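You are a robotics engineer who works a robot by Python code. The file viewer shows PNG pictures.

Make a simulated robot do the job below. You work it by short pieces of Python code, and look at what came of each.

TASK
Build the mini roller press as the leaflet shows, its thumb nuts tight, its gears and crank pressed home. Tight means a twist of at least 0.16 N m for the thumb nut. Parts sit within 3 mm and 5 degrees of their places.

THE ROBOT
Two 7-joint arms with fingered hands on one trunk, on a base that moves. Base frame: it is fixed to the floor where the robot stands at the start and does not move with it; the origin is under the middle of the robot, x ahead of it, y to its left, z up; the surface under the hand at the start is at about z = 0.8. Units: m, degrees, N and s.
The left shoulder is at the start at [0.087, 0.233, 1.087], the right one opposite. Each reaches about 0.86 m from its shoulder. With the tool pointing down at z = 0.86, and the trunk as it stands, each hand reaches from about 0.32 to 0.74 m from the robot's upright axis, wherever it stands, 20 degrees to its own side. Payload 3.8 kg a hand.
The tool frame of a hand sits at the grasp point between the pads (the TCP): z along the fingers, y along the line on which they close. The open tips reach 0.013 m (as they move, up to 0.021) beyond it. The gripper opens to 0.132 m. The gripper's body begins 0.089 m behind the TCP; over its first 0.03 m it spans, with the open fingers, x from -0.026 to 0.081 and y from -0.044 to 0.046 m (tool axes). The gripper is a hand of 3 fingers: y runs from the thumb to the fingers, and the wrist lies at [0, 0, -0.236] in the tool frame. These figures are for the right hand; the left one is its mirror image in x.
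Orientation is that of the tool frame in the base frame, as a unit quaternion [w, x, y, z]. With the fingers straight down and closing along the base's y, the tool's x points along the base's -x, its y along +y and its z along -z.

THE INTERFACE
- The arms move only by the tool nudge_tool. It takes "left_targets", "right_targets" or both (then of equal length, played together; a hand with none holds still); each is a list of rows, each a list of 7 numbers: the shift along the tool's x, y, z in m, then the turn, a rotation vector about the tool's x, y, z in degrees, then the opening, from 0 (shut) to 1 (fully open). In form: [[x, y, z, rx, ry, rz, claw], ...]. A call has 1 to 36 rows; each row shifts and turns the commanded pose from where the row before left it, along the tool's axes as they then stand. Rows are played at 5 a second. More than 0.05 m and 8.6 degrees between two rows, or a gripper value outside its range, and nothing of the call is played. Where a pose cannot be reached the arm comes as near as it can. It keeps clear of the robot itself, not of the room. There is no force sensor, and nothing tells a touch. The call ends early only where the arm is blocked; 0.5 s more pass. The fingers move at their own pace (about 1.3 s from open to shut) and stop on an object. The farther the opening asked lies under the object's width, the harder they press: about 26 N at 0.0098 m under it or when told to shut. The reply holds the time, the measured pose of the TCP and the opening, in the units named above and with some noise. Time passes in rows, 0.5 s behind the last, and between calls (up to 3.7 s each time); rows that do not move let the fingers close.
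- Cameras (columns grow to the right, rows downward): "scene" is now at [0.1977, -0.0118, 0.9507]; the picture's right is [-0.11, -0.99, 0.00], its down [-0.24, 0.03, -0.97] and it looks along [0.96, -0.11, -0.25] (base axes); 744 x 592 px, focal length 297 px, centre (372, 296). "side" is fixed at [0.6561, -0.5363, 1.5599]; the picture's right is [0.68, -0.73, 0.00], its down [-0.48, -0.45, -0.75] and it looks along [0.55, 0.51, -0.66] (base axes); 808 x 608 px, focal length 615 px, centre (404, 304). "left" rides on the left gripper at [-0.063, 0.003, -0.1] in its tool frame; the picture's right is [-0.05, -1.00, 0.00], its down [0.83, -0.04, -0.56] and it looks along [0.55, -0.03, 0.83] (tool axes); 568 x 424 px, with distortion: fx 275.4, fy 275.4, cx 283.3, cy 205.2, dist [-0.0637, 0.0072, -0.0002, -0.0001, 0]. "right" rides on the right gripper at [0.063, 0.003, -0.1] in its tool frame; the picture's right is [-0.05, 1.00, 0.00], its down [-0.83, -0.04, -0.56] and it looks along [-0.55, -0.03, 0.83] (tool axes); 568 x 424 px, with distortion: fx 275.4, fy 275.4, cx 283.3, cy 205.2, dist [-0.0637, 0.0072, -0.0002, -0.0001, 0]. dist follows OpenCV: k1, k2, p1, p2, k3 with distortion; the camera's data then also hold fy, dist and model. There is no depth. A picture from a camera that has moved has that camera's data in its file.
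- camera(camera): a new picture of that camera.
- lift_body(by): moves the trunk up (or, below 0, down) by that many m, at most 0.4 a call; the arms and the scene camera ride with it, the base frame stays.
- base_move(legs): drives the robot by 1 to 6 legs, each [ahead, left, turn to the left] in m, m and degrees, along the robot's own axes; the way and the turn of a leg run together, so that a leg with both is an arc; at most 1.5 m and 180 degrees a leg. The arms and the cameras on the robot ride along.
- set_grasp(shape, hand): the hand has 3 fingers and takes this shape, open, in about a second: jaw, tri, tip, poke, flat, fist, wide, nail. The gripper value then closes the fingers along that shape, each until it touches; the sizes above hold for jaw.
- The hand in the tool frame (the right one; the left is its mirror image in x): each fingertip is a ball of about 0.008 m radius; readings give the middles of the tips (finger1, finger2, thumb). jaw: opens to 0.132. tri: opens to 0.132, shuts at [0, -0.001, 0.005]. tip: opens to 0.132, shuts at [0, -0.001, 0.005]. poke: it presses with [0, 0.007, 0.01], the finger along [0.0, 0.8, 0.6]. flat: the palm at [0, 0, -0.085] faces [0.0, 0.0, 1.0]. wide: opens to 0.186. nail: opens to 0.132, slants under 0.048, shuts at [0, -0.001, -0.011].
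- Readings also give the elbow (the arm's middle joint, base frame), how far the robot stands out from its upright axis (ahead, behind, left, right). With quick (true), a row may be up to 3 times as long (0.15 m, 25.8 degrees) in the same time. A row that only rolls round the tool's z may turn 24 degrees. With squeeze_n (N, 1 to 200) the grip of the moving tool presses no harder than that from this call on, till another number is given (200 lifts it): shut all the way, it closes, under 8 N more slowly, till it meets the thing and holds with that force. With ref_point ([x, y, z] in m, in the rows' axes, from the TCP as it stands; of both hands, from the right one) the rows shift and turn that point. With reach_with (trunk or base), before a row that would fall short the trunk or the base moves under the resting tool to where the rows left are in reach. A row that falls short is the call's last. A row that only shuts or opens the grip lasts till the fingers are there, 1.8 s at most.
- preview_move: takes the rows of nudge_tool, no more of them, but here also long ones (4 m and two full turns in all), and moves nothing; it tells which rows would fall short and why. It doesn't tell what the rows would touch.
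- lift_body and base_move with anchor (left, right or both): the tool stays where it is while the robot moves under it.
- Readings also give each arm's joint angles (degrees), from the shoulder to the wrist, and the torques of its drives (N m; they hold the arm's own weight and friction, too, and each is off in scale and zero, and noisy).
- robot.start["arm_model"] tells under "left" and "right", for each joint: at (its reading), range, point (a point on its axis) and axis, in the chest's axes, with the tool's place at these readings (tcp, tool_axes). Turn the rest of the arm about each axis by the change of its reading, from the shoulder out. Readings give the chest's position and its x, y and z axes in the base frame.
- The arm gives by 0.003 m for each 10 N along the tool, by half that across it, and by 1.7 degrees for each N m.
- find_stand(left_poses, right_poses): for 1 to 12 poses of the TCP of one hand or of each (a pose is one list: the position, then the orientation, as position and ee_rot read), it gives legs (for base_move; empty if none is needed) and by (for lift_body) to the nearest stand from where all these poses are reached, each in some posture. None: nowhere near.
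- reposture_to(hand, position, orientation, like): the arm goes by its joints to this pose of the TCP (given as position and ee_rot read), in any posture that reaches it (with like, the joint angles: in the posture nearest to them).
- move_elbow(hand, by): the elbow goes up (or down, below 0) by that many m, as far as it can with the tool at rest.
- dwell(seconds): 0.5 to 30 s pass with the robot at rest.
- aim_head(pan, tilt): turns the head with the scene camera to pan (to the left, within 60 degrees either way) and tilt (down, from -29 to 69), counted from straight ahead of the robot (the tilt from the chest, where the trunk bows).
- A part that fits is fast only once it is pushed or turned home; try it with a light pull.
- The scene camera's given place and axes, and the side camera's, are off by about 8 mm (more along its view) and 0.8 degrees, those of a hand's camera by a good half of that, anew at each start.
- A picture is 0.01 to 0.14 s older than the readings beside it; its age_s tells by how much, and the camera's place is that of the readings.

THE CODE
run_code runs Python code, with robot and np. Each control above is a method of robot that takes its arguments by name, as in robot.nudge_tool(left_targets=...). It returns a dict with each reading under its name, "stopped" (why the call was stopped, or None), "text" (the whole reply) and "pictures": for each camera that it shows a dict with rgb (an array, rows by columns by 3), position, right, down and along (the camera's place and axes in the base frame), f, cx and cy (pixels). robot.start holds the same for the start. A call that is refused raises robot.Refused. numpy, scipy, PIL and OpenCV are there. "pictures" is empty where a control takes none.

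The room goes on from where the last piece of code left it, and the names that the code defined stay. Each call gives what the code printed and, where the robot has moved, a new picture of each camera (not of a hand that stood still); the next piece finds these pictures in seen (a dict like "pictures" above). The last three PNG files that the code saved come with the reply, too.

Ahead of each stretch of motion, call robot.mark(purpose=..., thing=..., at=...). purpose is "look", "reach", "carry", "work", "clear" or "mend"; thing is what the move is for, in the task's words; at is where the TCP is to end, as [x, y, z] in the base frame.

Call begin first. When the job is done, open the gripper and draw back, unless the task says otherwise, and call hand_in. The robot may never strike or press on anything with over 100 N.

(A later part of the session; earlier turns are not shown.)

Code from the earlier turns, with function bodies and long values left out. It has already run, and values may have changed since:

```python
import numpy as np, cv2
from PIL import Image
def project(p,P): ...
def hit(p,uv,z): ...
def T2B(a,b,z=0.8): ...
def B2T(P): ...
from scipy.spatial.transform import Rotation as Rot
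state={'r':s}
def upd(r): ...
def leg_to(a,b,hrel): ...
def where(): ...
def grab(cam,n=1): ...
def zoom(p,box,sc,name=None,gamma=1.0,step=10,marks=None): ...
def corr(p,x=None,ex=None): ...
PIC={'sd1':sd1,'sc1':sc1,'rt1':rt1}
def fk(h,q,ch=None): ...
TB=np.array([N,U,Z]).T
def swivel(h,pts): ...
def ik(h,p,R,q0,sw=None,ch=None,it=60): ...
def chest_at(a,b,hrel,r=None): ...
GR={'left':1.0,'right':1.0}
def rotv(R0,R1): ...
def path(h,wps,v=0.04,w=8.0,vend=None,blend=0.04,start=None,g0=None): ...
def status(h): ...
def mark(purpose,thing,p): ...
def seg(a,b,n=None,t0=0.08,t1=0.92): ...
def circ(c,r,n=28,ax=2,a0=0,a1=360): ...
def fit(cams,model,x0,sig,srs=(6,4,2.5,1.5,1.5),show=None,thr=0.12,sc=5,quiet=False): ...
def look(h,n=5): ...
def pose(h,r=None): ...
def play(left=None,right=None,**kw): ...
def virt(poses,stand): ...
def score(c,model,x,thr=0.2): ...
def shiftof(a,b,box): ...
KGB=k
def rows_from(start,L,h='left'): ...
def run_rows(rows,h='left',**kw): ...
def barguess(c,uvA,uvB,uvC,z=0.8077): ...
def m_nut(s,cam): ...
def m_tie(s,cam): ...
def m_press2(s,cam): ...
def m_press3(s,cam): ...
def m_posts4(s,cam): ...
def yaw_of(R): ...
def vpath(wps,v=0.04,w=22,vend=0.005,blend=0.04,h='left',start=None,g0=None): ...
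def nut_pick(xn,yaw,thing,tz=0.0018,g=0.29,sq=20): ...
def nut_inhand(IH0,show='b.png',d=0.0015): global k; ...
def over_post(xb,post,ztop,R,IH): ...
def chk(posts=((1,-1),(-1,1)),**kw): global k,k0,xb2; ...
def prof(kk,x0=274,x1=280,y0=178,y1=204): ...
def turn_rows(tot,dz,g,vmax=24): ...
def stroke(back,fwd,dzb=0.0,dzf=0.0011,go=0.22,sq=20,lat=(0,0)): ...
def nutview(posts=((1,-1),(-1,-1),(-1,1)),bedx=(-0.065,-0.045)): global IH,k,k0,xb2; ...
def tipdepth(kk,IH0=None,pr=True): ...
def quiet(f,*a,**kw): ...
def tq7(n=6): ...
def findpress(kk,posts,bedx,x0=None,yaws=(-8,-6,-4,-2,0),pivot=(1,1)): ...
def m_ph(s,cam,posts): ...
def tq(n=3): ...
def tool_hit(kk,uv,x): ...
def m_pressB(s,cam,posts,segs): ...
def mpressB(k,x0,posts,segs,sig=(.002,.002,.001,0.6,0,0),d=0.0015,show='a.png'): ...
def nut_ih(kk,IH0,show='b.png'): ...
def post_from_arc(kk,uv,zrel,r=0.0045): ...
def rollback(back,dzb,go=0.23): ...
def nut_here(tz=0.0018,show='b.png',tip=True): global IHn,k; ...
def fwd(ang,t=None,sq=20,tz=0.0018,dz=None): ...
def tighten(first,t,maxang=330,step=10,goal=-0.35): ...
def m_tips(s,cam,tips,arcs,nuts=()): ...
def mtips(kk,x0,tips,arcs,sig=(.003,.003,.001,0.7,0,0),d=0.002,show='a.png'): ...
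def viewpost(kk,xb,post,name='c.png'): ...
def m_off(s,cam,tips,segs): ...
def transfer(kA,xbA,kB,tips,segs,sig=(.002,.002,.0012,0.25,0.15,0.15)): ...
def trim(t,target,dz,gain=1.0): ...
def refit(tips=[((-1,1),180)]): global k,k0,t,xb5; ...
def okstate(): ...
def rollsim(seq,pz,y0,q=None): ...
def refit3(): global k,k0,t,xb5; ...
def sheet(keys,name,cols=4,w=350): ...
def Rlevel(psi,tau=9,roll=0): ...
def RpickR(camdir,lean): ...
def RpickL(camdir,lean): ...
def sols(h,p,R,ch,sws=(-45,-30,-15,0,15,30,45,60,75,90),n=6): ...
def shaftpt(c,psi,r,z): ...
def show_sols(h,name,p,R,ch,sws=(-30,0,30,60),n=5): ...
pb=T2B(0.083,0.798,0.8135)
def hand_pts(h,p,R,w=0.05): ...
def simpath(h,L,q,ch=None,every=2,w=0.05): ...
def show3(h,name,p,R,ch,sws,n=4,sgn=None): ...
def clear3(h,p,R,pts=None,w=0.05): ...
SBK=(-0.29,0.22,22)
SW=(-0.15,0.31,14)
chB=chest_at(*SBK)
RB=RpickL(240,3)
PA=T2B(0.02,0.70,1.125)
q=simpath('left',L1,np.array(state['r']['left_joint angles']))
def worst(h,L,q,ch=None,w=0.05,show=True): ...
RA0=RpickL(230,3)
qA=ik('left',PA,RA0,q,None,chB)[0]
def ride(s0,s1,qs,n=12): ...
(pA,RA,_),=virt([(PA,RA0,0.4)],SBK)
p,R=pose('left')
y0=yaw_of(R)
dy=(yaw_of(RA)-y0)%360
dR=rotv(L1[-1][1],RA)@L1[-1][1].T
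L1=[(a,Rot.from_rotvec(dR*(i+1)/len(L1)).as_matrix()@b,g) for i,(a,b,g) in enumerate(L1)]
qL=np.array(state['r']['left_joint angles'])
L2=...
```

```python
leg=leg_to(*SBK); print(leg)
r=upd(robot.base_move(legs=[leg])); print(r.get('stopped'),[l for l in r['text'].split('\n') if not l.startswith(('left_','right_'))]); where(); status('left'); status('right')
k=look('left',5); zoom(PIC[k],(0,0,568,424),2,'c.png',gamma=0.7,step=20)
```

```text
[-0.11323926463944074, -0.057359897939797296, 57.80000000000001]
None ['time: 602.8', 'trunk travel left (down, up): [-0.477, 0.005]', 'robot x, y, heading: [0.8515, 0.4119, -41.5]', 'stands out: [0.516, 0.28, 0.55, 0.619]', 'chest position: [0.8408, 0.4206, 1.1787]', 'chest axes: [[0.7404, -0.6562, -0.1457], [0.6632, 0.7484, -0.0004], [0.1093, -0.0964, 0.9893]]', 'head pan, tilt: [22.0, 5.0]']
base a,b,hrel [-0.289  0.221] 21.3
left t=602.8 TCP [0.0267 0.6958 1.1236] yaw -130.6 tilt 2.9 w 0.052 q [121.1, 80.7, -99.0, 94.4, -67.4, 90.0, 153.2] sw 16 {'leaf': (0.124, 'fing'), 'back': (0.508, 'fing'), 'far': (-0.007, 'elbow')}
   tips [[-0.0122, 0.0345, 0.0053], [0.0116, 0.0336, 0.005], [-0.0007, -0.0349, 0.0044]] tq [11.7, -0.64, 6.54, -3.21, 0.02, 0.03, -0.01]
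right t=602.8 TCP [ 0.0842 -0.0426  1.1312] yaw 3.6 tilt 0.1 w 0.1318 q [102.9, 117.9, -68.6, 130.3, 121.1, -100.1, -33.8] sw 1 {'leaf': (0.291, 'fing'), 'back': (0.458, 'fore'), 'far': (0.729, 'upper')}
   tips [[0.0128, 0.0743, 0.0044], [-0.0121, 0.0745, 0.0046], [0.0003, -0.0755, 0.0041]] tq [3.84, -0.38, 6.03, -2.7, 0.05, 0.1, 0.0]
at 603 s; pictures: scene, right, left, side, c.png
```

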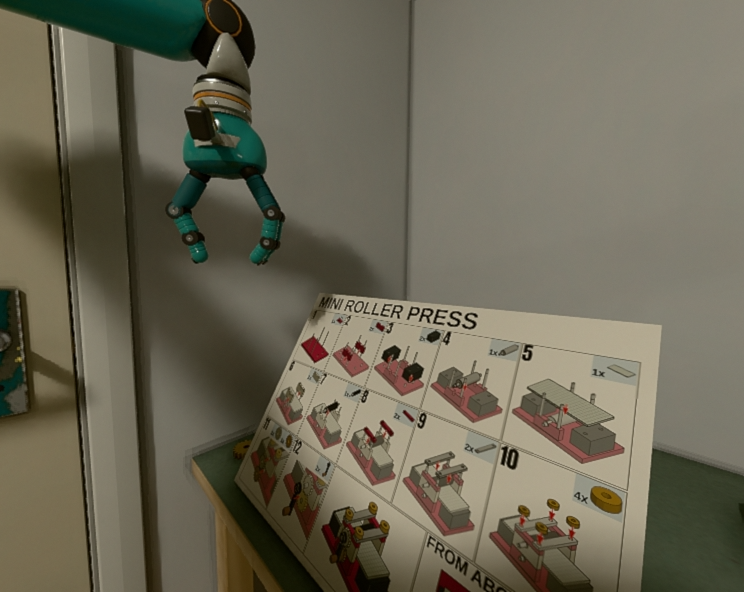

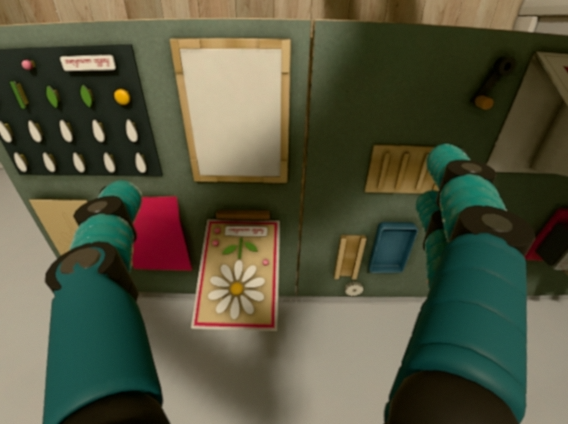

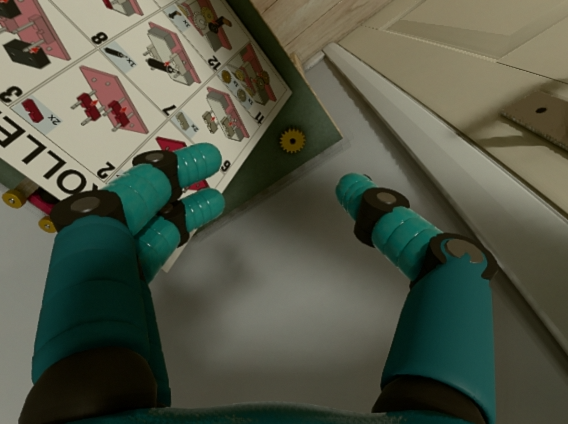

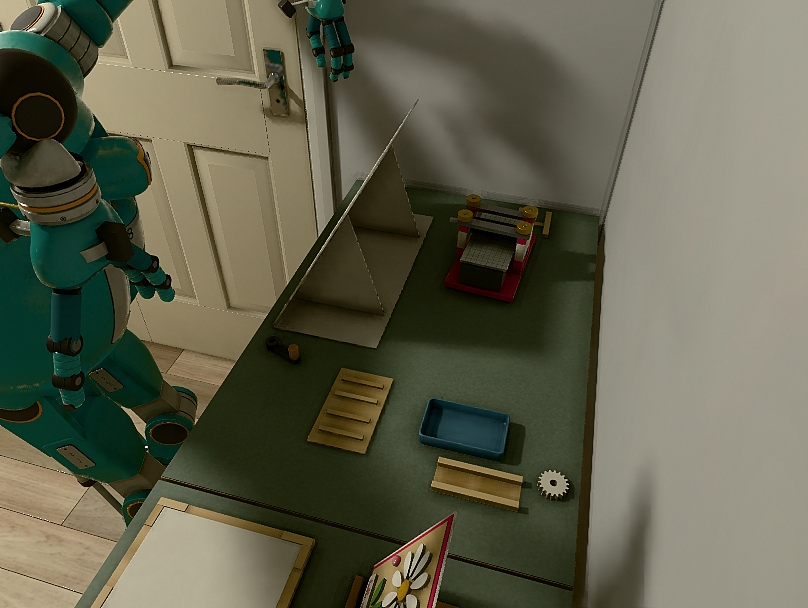

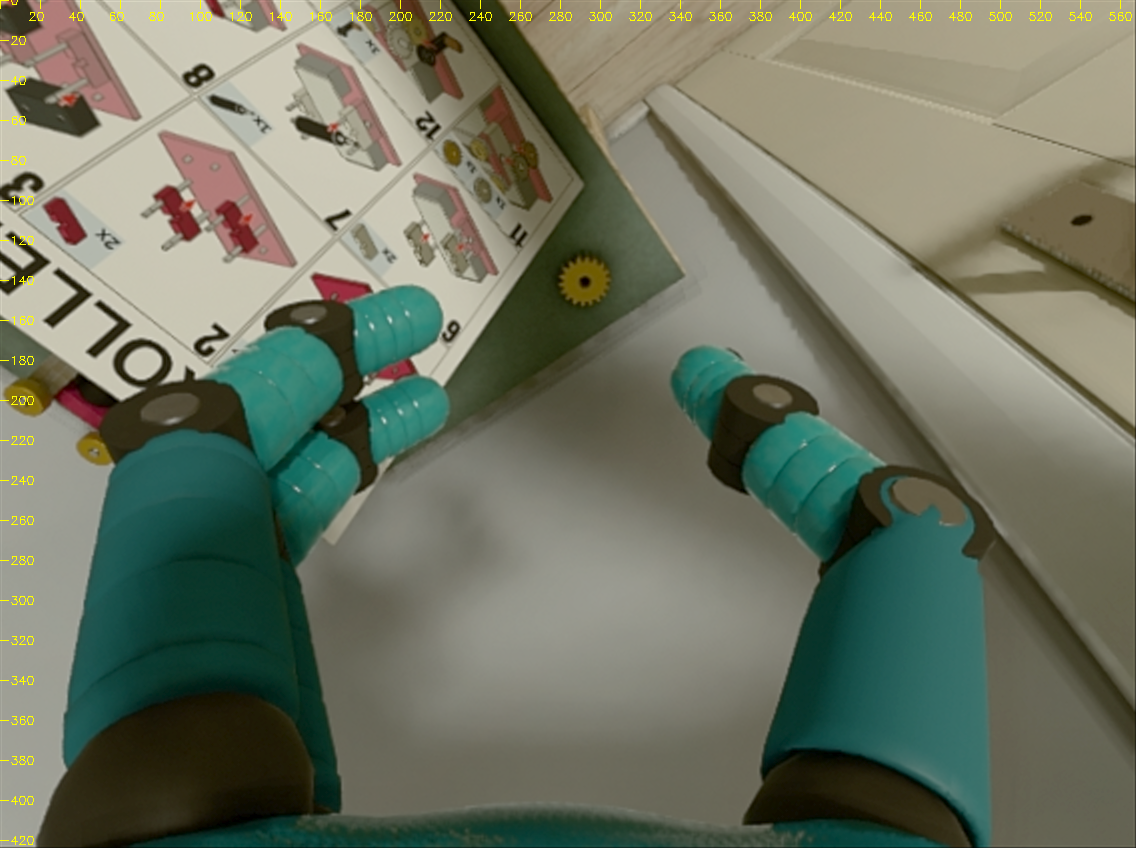

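```python
c=corr(PIC[k]); KG1=k
print('gear',B2T(hit(c,np.array([292.,140.]),0.8105)).round(4))
print('leaf bottom corner',B2T(hit(c,np.array([291.5,92.]),0.803)).round(4),'top corner',B2T(hit(c,np.array([165.5,272.]),1.064)).round(4))
for uv in ((342,137),(260,190),(215,219)): print('table edge',B2T(hit(c,np.array(uv,float),0.8005)).round(4))
sc=grab('scene',4); PIC['scL']=sc
zoom(sc,(232,405,400,592),5.5,'a.png',gamma=0.55,step=0)
o=zoom(PIC[k],(150,0,350,170),6,None,gamma=0.6,step=0); Image.fromarray(o).rotate(180+35,expand=True).resize((1100,1050)).save('b.png')
```

```text
gear [0.0828 0.7938 0.8105]
leaf bottom corner [0.0401 0.7346 0.803 ] top corner [0.1912 0.7337 1.064 ]
table edge [0.0166 0.8427 0.8005]
table edge [0.1909 0.8411 0.8005]
table edge [0.3083 0.8396 0.8005]
at 603 s; pictures: a.png, b.png
```

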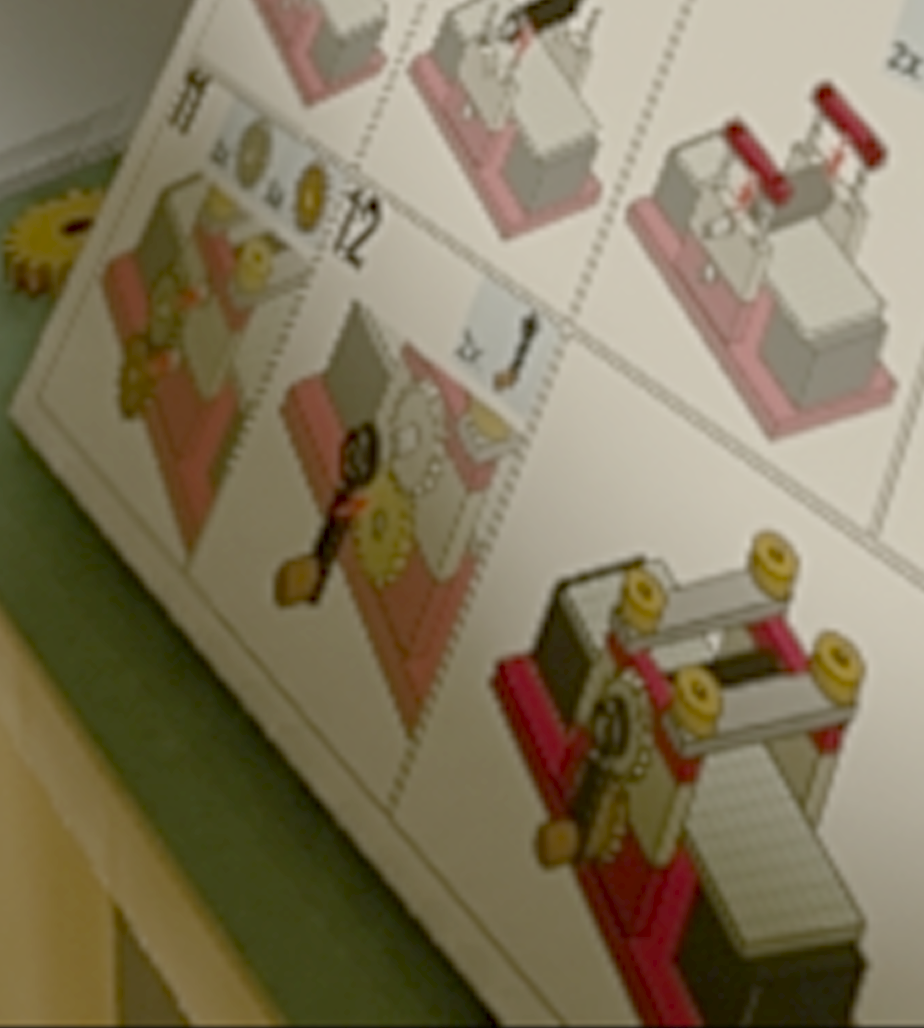

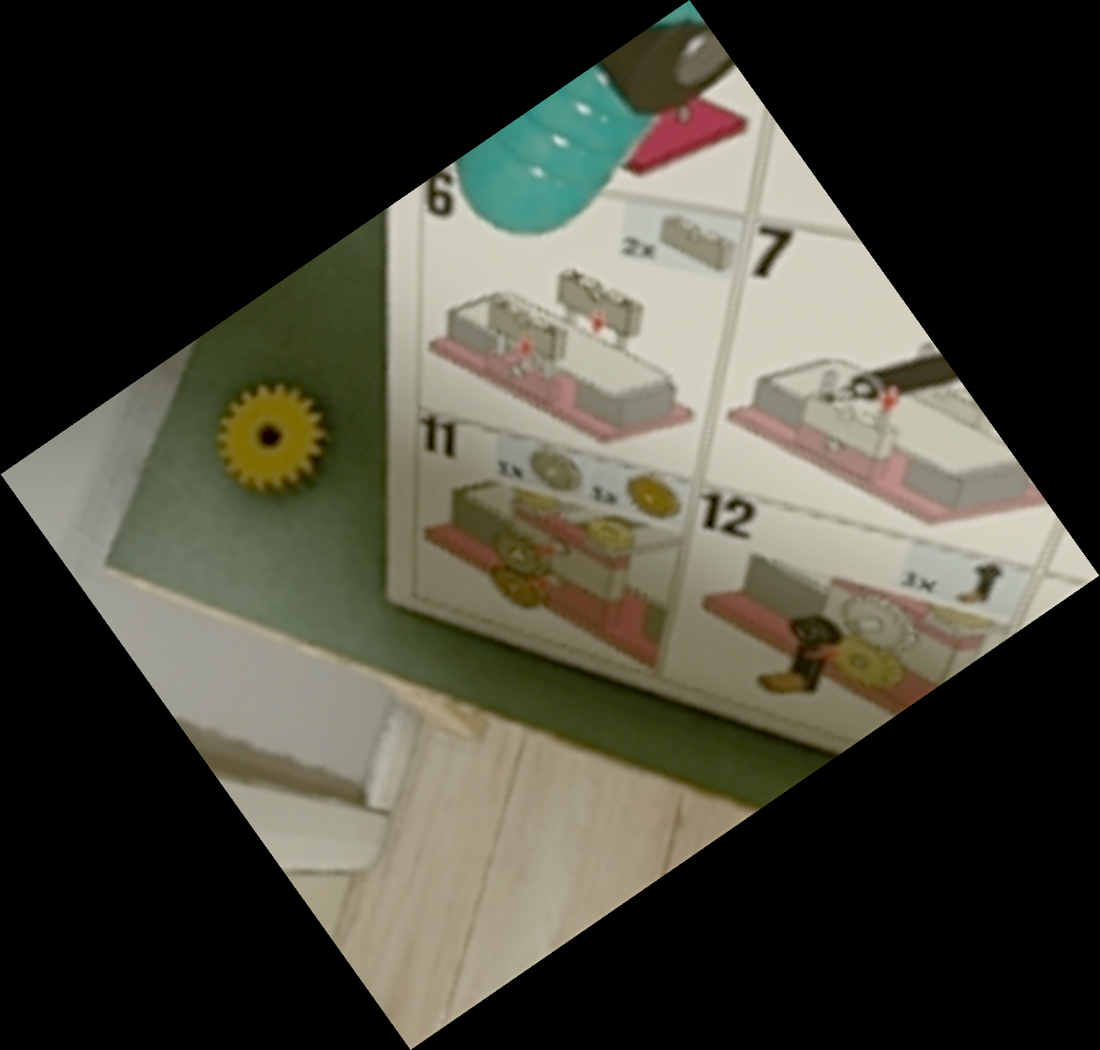

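```python
db=-0.0035
pb=T2B(0.0828,0.7942,0.8135)
p1=T2B(0.072,0.799+db,0.90)
L2=path('left',[(T2B(0.045,0.79+db,1.0),RpickL(250,4),0.42),(p1,RpickL(254,4),0.42)],v=0.022,vend=0.005,blend=0.02)
worst('left',L2,np.array(state['r']['left_joint angles']))
mark('reach','brass gear',pb)
play(left=L2)
k=look('left',5); KG2=k
u=project(corr(PIC[k]),pb-[0,0,0.003]); zoom(PIC[k],(u[0]-45,u[1]-45,u[0]+45,u[1]+45),11,'c.png',gamma=0.6,step=10)
```

```text
14 rows q [  97.   68. -107.   74.  -73.   65.  163.] max|q| [121.  81. 107.  94.  73.  90. 163.] sw 31 {'leaf': (0.015, 'knuck', 12), 'back': (0.45, 'knuck', 13), 'far': (0.019, 'brk', 13), 'table': (0.085, 'tip', 13)}
["left joints allow a turn about the tool's z of: [330.0, -10.0]"]
left t=605.9 TCP [0.0698 0.7963 0.8999] yaw -106.1 tilt 3.7 w 0.0541 q [95.7, 68.4, -105.9, 73.4, -73.3, 65.4, 162.7] sw 30 {'leaf': (0.026, 'fing'), 'back': (0.454, 'fing'), 'far': (-0.016, 'fore')}
   tips [[-0.0125, 0.0347, 0.0043], [0.0118, 0.0355, 0.0048], [0.0005, -0.0364, 0.0044]] tq [13.86, 4.28, 5.74, -2.48, -0.12, -0.16, 0.03]
   err mm [-2.2  0.8 -0.1] deg [ 0.21 -0.29  0.07]
at 606 s; pictures: scene, left, side, c.png
```

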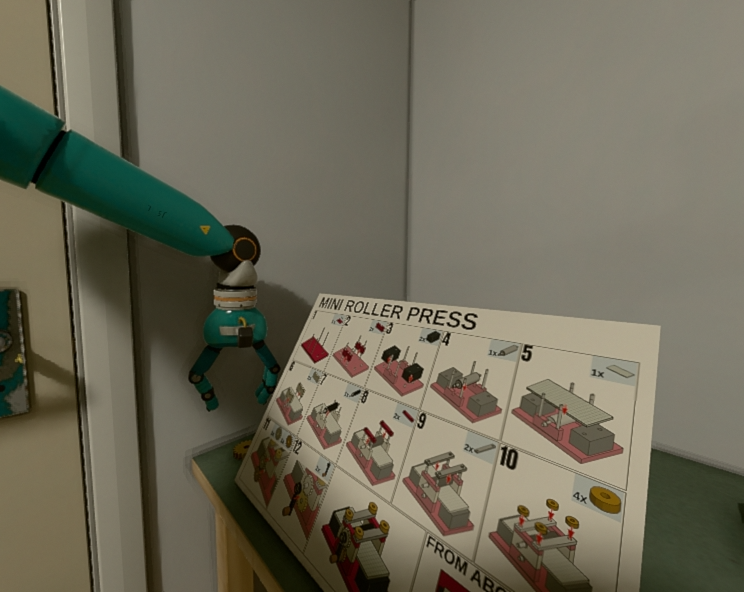

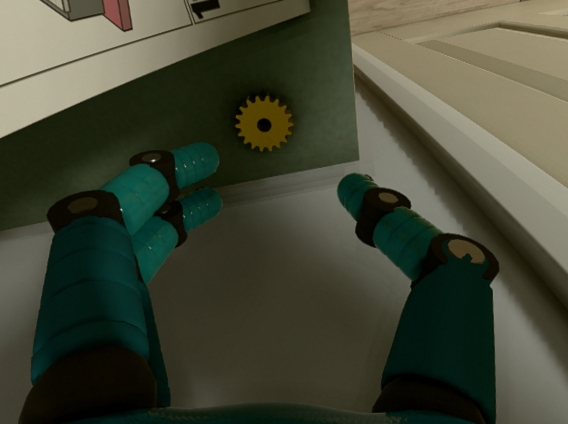

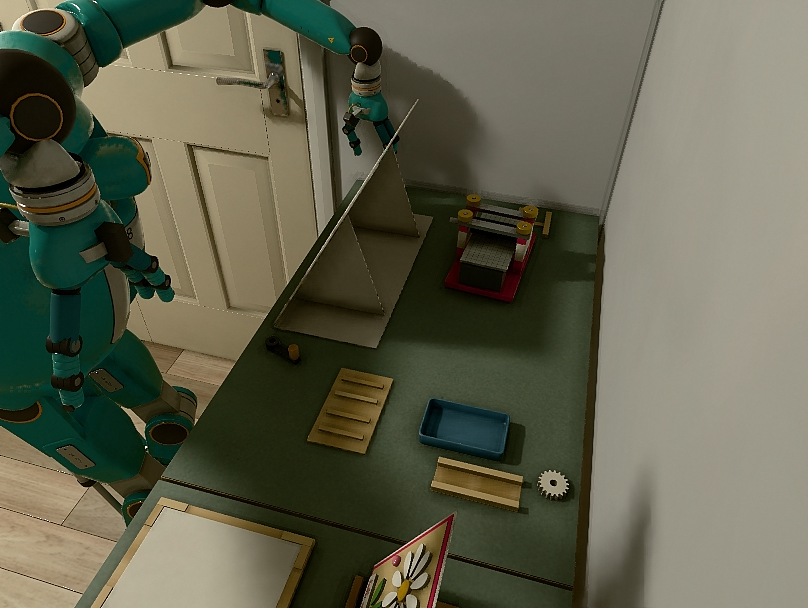

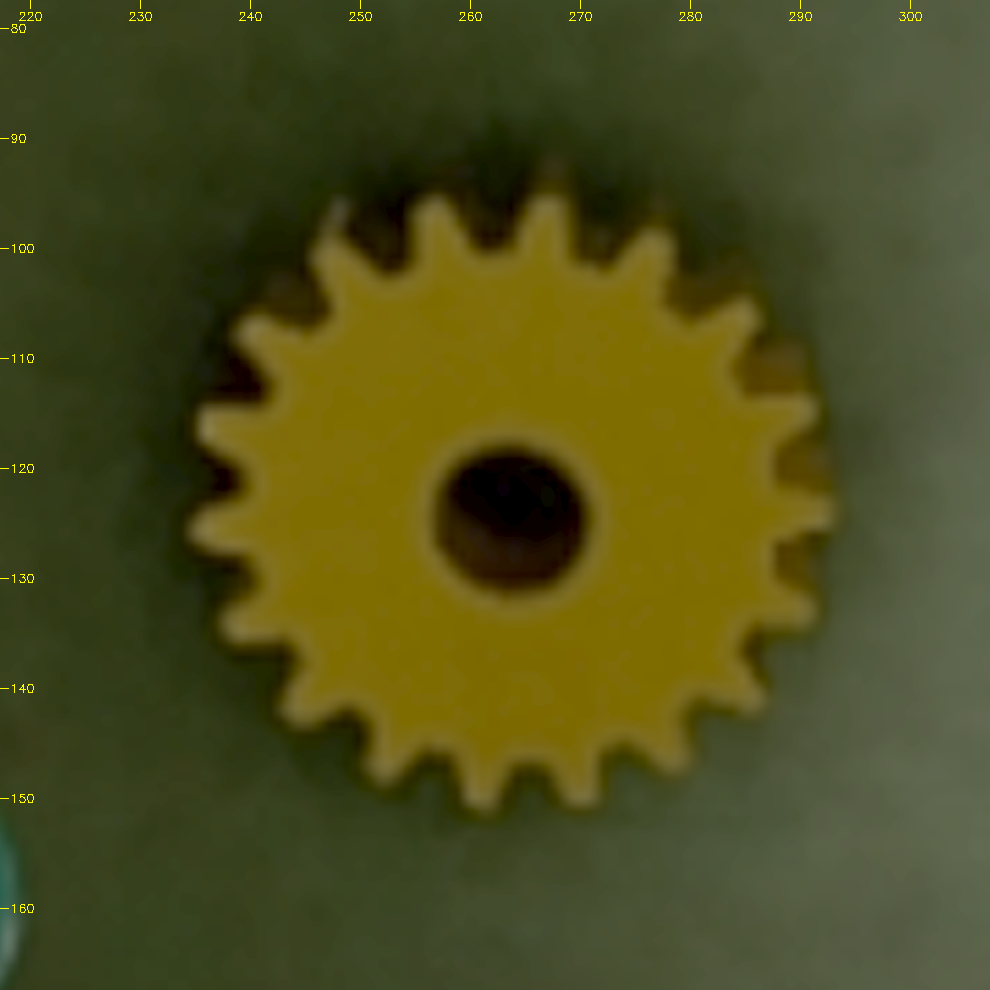

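```python
def m_gear(s,cam,ks=range(18),bore=True):
    Rt,Rr,hb,wt,wr=s[:5]; E=[circ((0,0,0),hb,28)] if bore else []
    for i in ks:
        a=np.radians(20*i); M=np.array([[np.cos(a),-np.sin(a),0],[np.sin(a),np.cos(a),0],[0,0,1]])
        for sg in(1,-1): E.append(seg(M@[Rr,sg*wr,0],M@[Rt,sg*wt,0],2,0.3,0.7))
        E.append(seg(M@[Rt,-wt,0],M@[Rt,wt,0],1,0.5,0.5))
        E.append(circ((0,0,0),Rr,1,2,20*i+10,20*i+10.01))
    return np.vstack(E)
SH_G=[0.0213,0.0173,0.0053,0.0008,0.002]
c=corr(PIC[k]); g0=B2T(hit(c,np.array([264.,124.8]),0.8105))
best=None
for y in (0,5,10,15):
    x=fit([c],m_gear,np.r_[g0,y,0,0,SH_G],[.001,.001,0,4,0,0,.0005,.0005,.0003,.0003,.0003],srs=(2,1.5,1.2),quiet=True); s=score(c,m_gear,x)
    if best is None or s>best[0]: best=(s,x)
xg=fit([c],m_gear,best[1],[.001,.001,0,2,0,0,.0005,.0005,.0003,.0003,.0003],srs=(1.5,1.2),show='a.png',sc=10)
# thickness from the earlier low view
c2=corr(PIC[KGB]); zoom(PIC[KGB],(192,275,248,320),16,'b.png',gamma=0.6,step=5)
for z in (0.8105,0.8005):
    P=hit(c2,np.array([220.,304.3]),0.8105); d=P-c2['position']; d[2]=0; d/=np.linalg.norm(d); print(z,project(c2,P-d*0.0213+[0,0,z-0.8105]))
```

```text
fit [0.0823, 0.7961, 0.8105, 8.655, 0.0, 0.0, 0.0208, 0.0173, 0.0049, 0.0009, 0.002] 
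  sd [0.0, 0.0, 0.0, 0.12, 0.0, 0.0, 0.0001, 0.0001, 0.0001, 0.0001, 0.0001] n 136 / 136 med|e| 0.10
0.8105 [220.80543795 292.86870367]
0.8005 [221.48381651 283.37310334]
at 606 s; pictures: a.png, b.png
```

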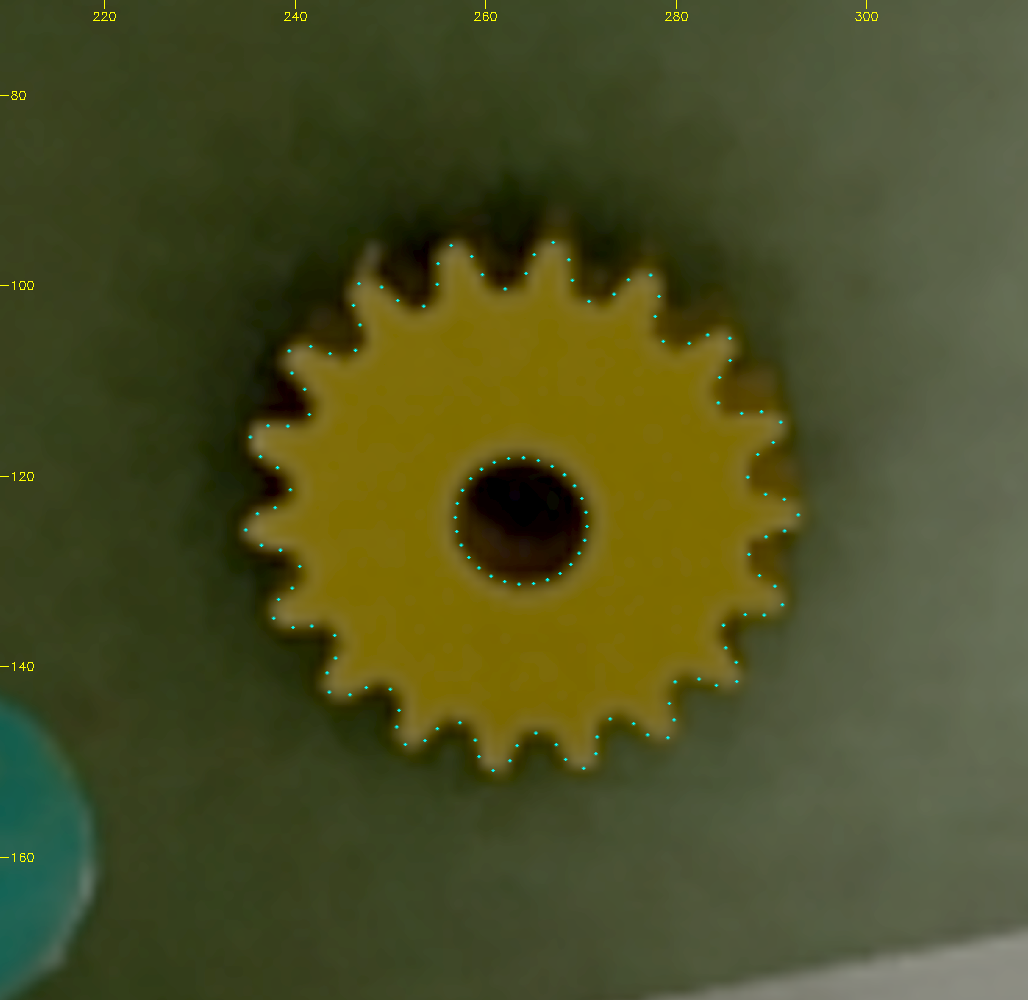

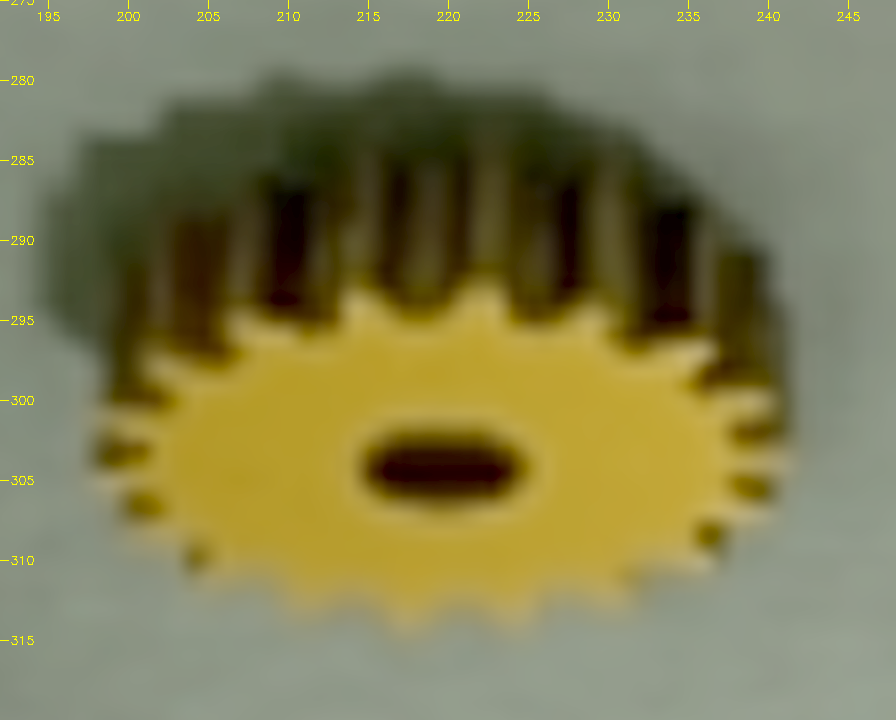

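```python
SH_G=[0.0209,0.0173,0.0050,0.0009,0.002]; HG=0.010
R1=RpickL(249,2.5); Pg=T2B(*xg[:3]); p1=Pg-R1@np.array([0,0.0005,0.0029])
print(B2T(p1))
L=path('left',[(p1+TB@[-0.002,0,0.03],RpickL(252,3),0.42),(p1,R1,0.42)],v=0.013,vend=0.003,blend=0.015)
worst('left',L,np.array(state['r']['left_joint angles']))
play(left=L,squeeze_n=20)
upd(robot.nudge_tool(left_targets=[[0,0,0,0,0,0,0]]*3,squeeze_n=20)); GR['left']=0; status('left')
k0=look('left',3)
p,R=pose('left'); mark('carry','brass gear',T2B(0.31,0.31,0.8135))
play(left=path('left',[(p+TB@[-0.002,0,0.03],R,0)],v=0.008,vend=0.005))
k=look('left',5); print(shiftof(PIC[k0],PIC[k],(250,165,305,215)))
Image.fromarray(np.hstack([zoom(PIC[kk],(205,120,345,250),5,None,gamma=0.6,step=10) for kk in (k0,k)])).save('c.png')
```

```text
[0.08174864 0.79612914 0.81339724]
9 rows q [  86.   60. -105.   63.  -72.   59.  153.] max|q| [ 96.  68. 106.  73.  73.  65. 163.] sw 33 {'leaf': (0.016, 'knuck', 0), 'back': (0.44, 'knuck', 8), 'far': (0.017, 'brk', 4), 'table': (-0.001, 'tip', 8)}
["left joints allow a turn about the tool's z of: [320.0, -20.0]"]
left t=608.1 TCP [0.0802 0.7958 0.8142] yaw -110.8 tilt 2.6 w 0.0541 q [85.7, 60.4, -104.3, 63.0, -72.2, 58.9, 153.9] sw 33 {'leaf': (0.014, 'hand'), 'back': (0.445, 'fing'), 'far': (-0.016, 'fore')}
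   tips [[-0.0125, 0.0347, 0.0043], [0.0118, 0.0355, 0.0048], [0.0005, -0.0364, 0.0044]] tq [13.18, 5.02, 4.72, -2.66, 0.04, 0.0, -0.03]
   err mm [-1.5 -0.3  0.8] deg [-0.25  0.13 -0.23]
left t=610.0 TCP [0.081  0.7962 0.8149] yaw -110.7 tilt 2.4 w 0.0292 q [85.8, 60.5, -104.2, 63.1, -72.1, 58.9, 153.9] sw 33 {'leaf': (0.015, 'hand'), 'back': (0.449, 'fing'), 'far': (-0.016, 'fore')}
   tips [[-0.0123, 0.0212, 0.0072], [0.0123, 0.024, 0.006], [0.0002, -0.0256, 0.0047]] tq [12.34, 6.1, 3.23, -2.42, -0.22, 0.41, -0.06]
["left joints allow a turn about the tool's z of: [320.0, -20.0]"]
left t=611.5 TCP [0.0785 0.7956 0.8443] yaw -110.7 tilt 2.5 w 0.0142 q [88.8, 63.2, -104.2, 66.5, -72.5, 61.4, 155.1] sw 32 {'leaf': (0.022, 'hand'), 'back': (0.453, 'fing'), 'far': (-0.017, 'fore')}
   tips [[-0.0121, 0.003, -0.0001], [0.0121, 0.0047, -0.0001], [-0.0002, -0.0039, -0.002]] tq [14.17, 4.92, 5.35, -2.9, 0.0, -0.01, -0.03]
   err mm [-3.3  1.2 -1. ] deg [ 0.32 -0.04 -0.04]
(0.266, array([14.842, -2.012]))
at 612 s; pictures: scene, left, side, c.png
```

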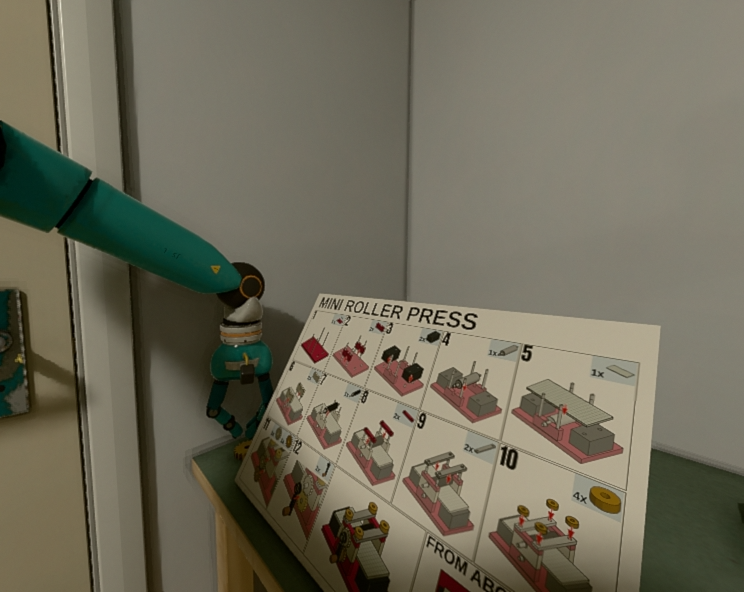

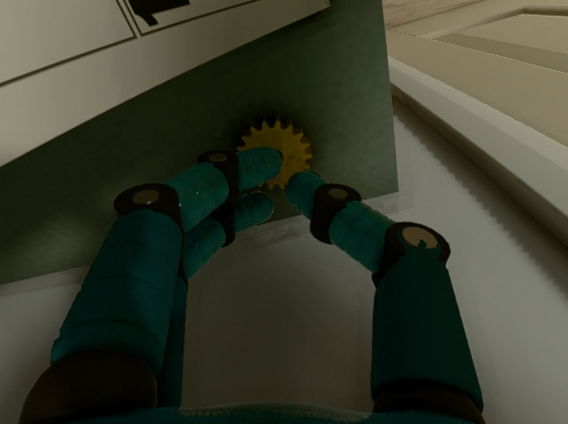

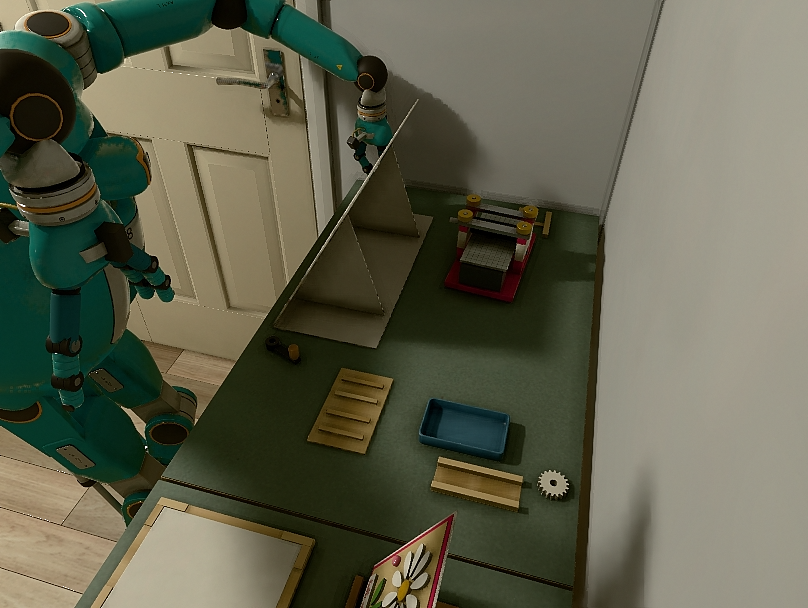

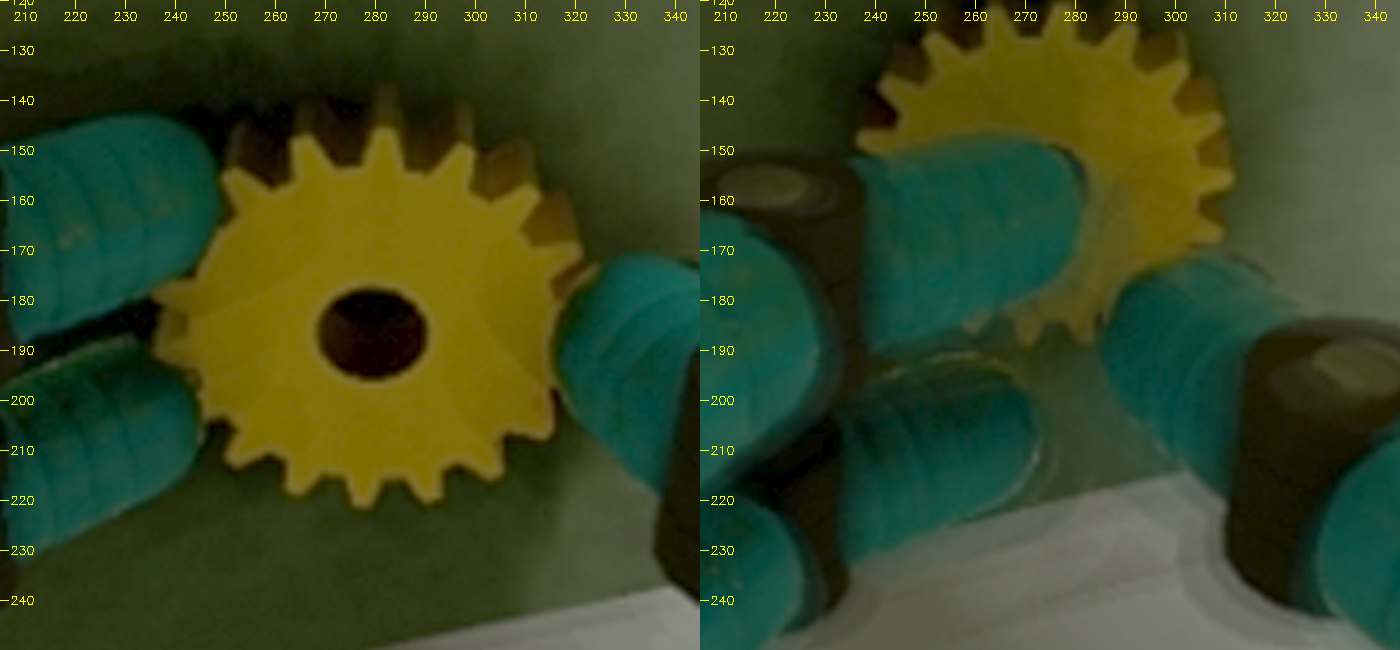

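```python
mark('mend','brass gear',pb)
r=upd(robot.set_grasp(shape='nail',hand='left')); GR['left']=1.0; status('left')
k=look('left',5)
def find_gear(kk,g0,z=0.8105,show='a.png',d=0.002):
    c=corr(PIC[kk]); best=None
    for da in(-d,0,d):
      for db_ in(-d,0,d):
        for y in (0,7,14):
            try: x=fit([c],m_gear,np.r_[g0[0]+da,g0[1]+db_,z,y,0,0,SH_G],[.0015,.0015,0,4,0,0,0,0,0,0,0],srs=(2.5,1.5,1.2),quiet=True)
            except Exception: continue
            s=score(c,m_gear,x)
            if best is None or s>best[0]: best=(s,x)
    return fit([c],m_gear,best[1],[.001,.001,0.001,2,0,0,0,0,0,0,0],srs=(1.5,1.2),show=show,sc=8)
xg=find_gear(k,xg[:2])
```

```text
left t=612.7 TCP [0.0785 0.7954 0.8438] yaw -110.7 tilt 2.5 w 0.1243 q [88.7, 63.2, -104.2, 66.5, -72.5, 61.4, 155.1] sw 32 {'leaf': (0.022, 'hand'), 'back': (0.424, 'fing'), 'far': (-0.017, 'fore')}
   tips [[-0.0108, 0.071, 0.0071], [0.0117, 0.0701, 0.0062], [0.0007, -0.0718, 0.0052]] tq [14.36, 5.24, 5.37, -2.64, 0.0, -0.08, 0.01]
fit [0.0846, 0.796, 0.8105, 5.9389, 0.0, 0.0, 0.0209, 0.0173, 0.005, 0.0009, 0.002] 
  sd [0.0001, 0.0001, 0.0002, 0.0939, 0.0, 0.0, 0.0, 0.0, 0.0, 0.0, 0.0] n 136 / 136 med|e| 0.08
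at 613 s; pictures: scene, left, side, a.png
```

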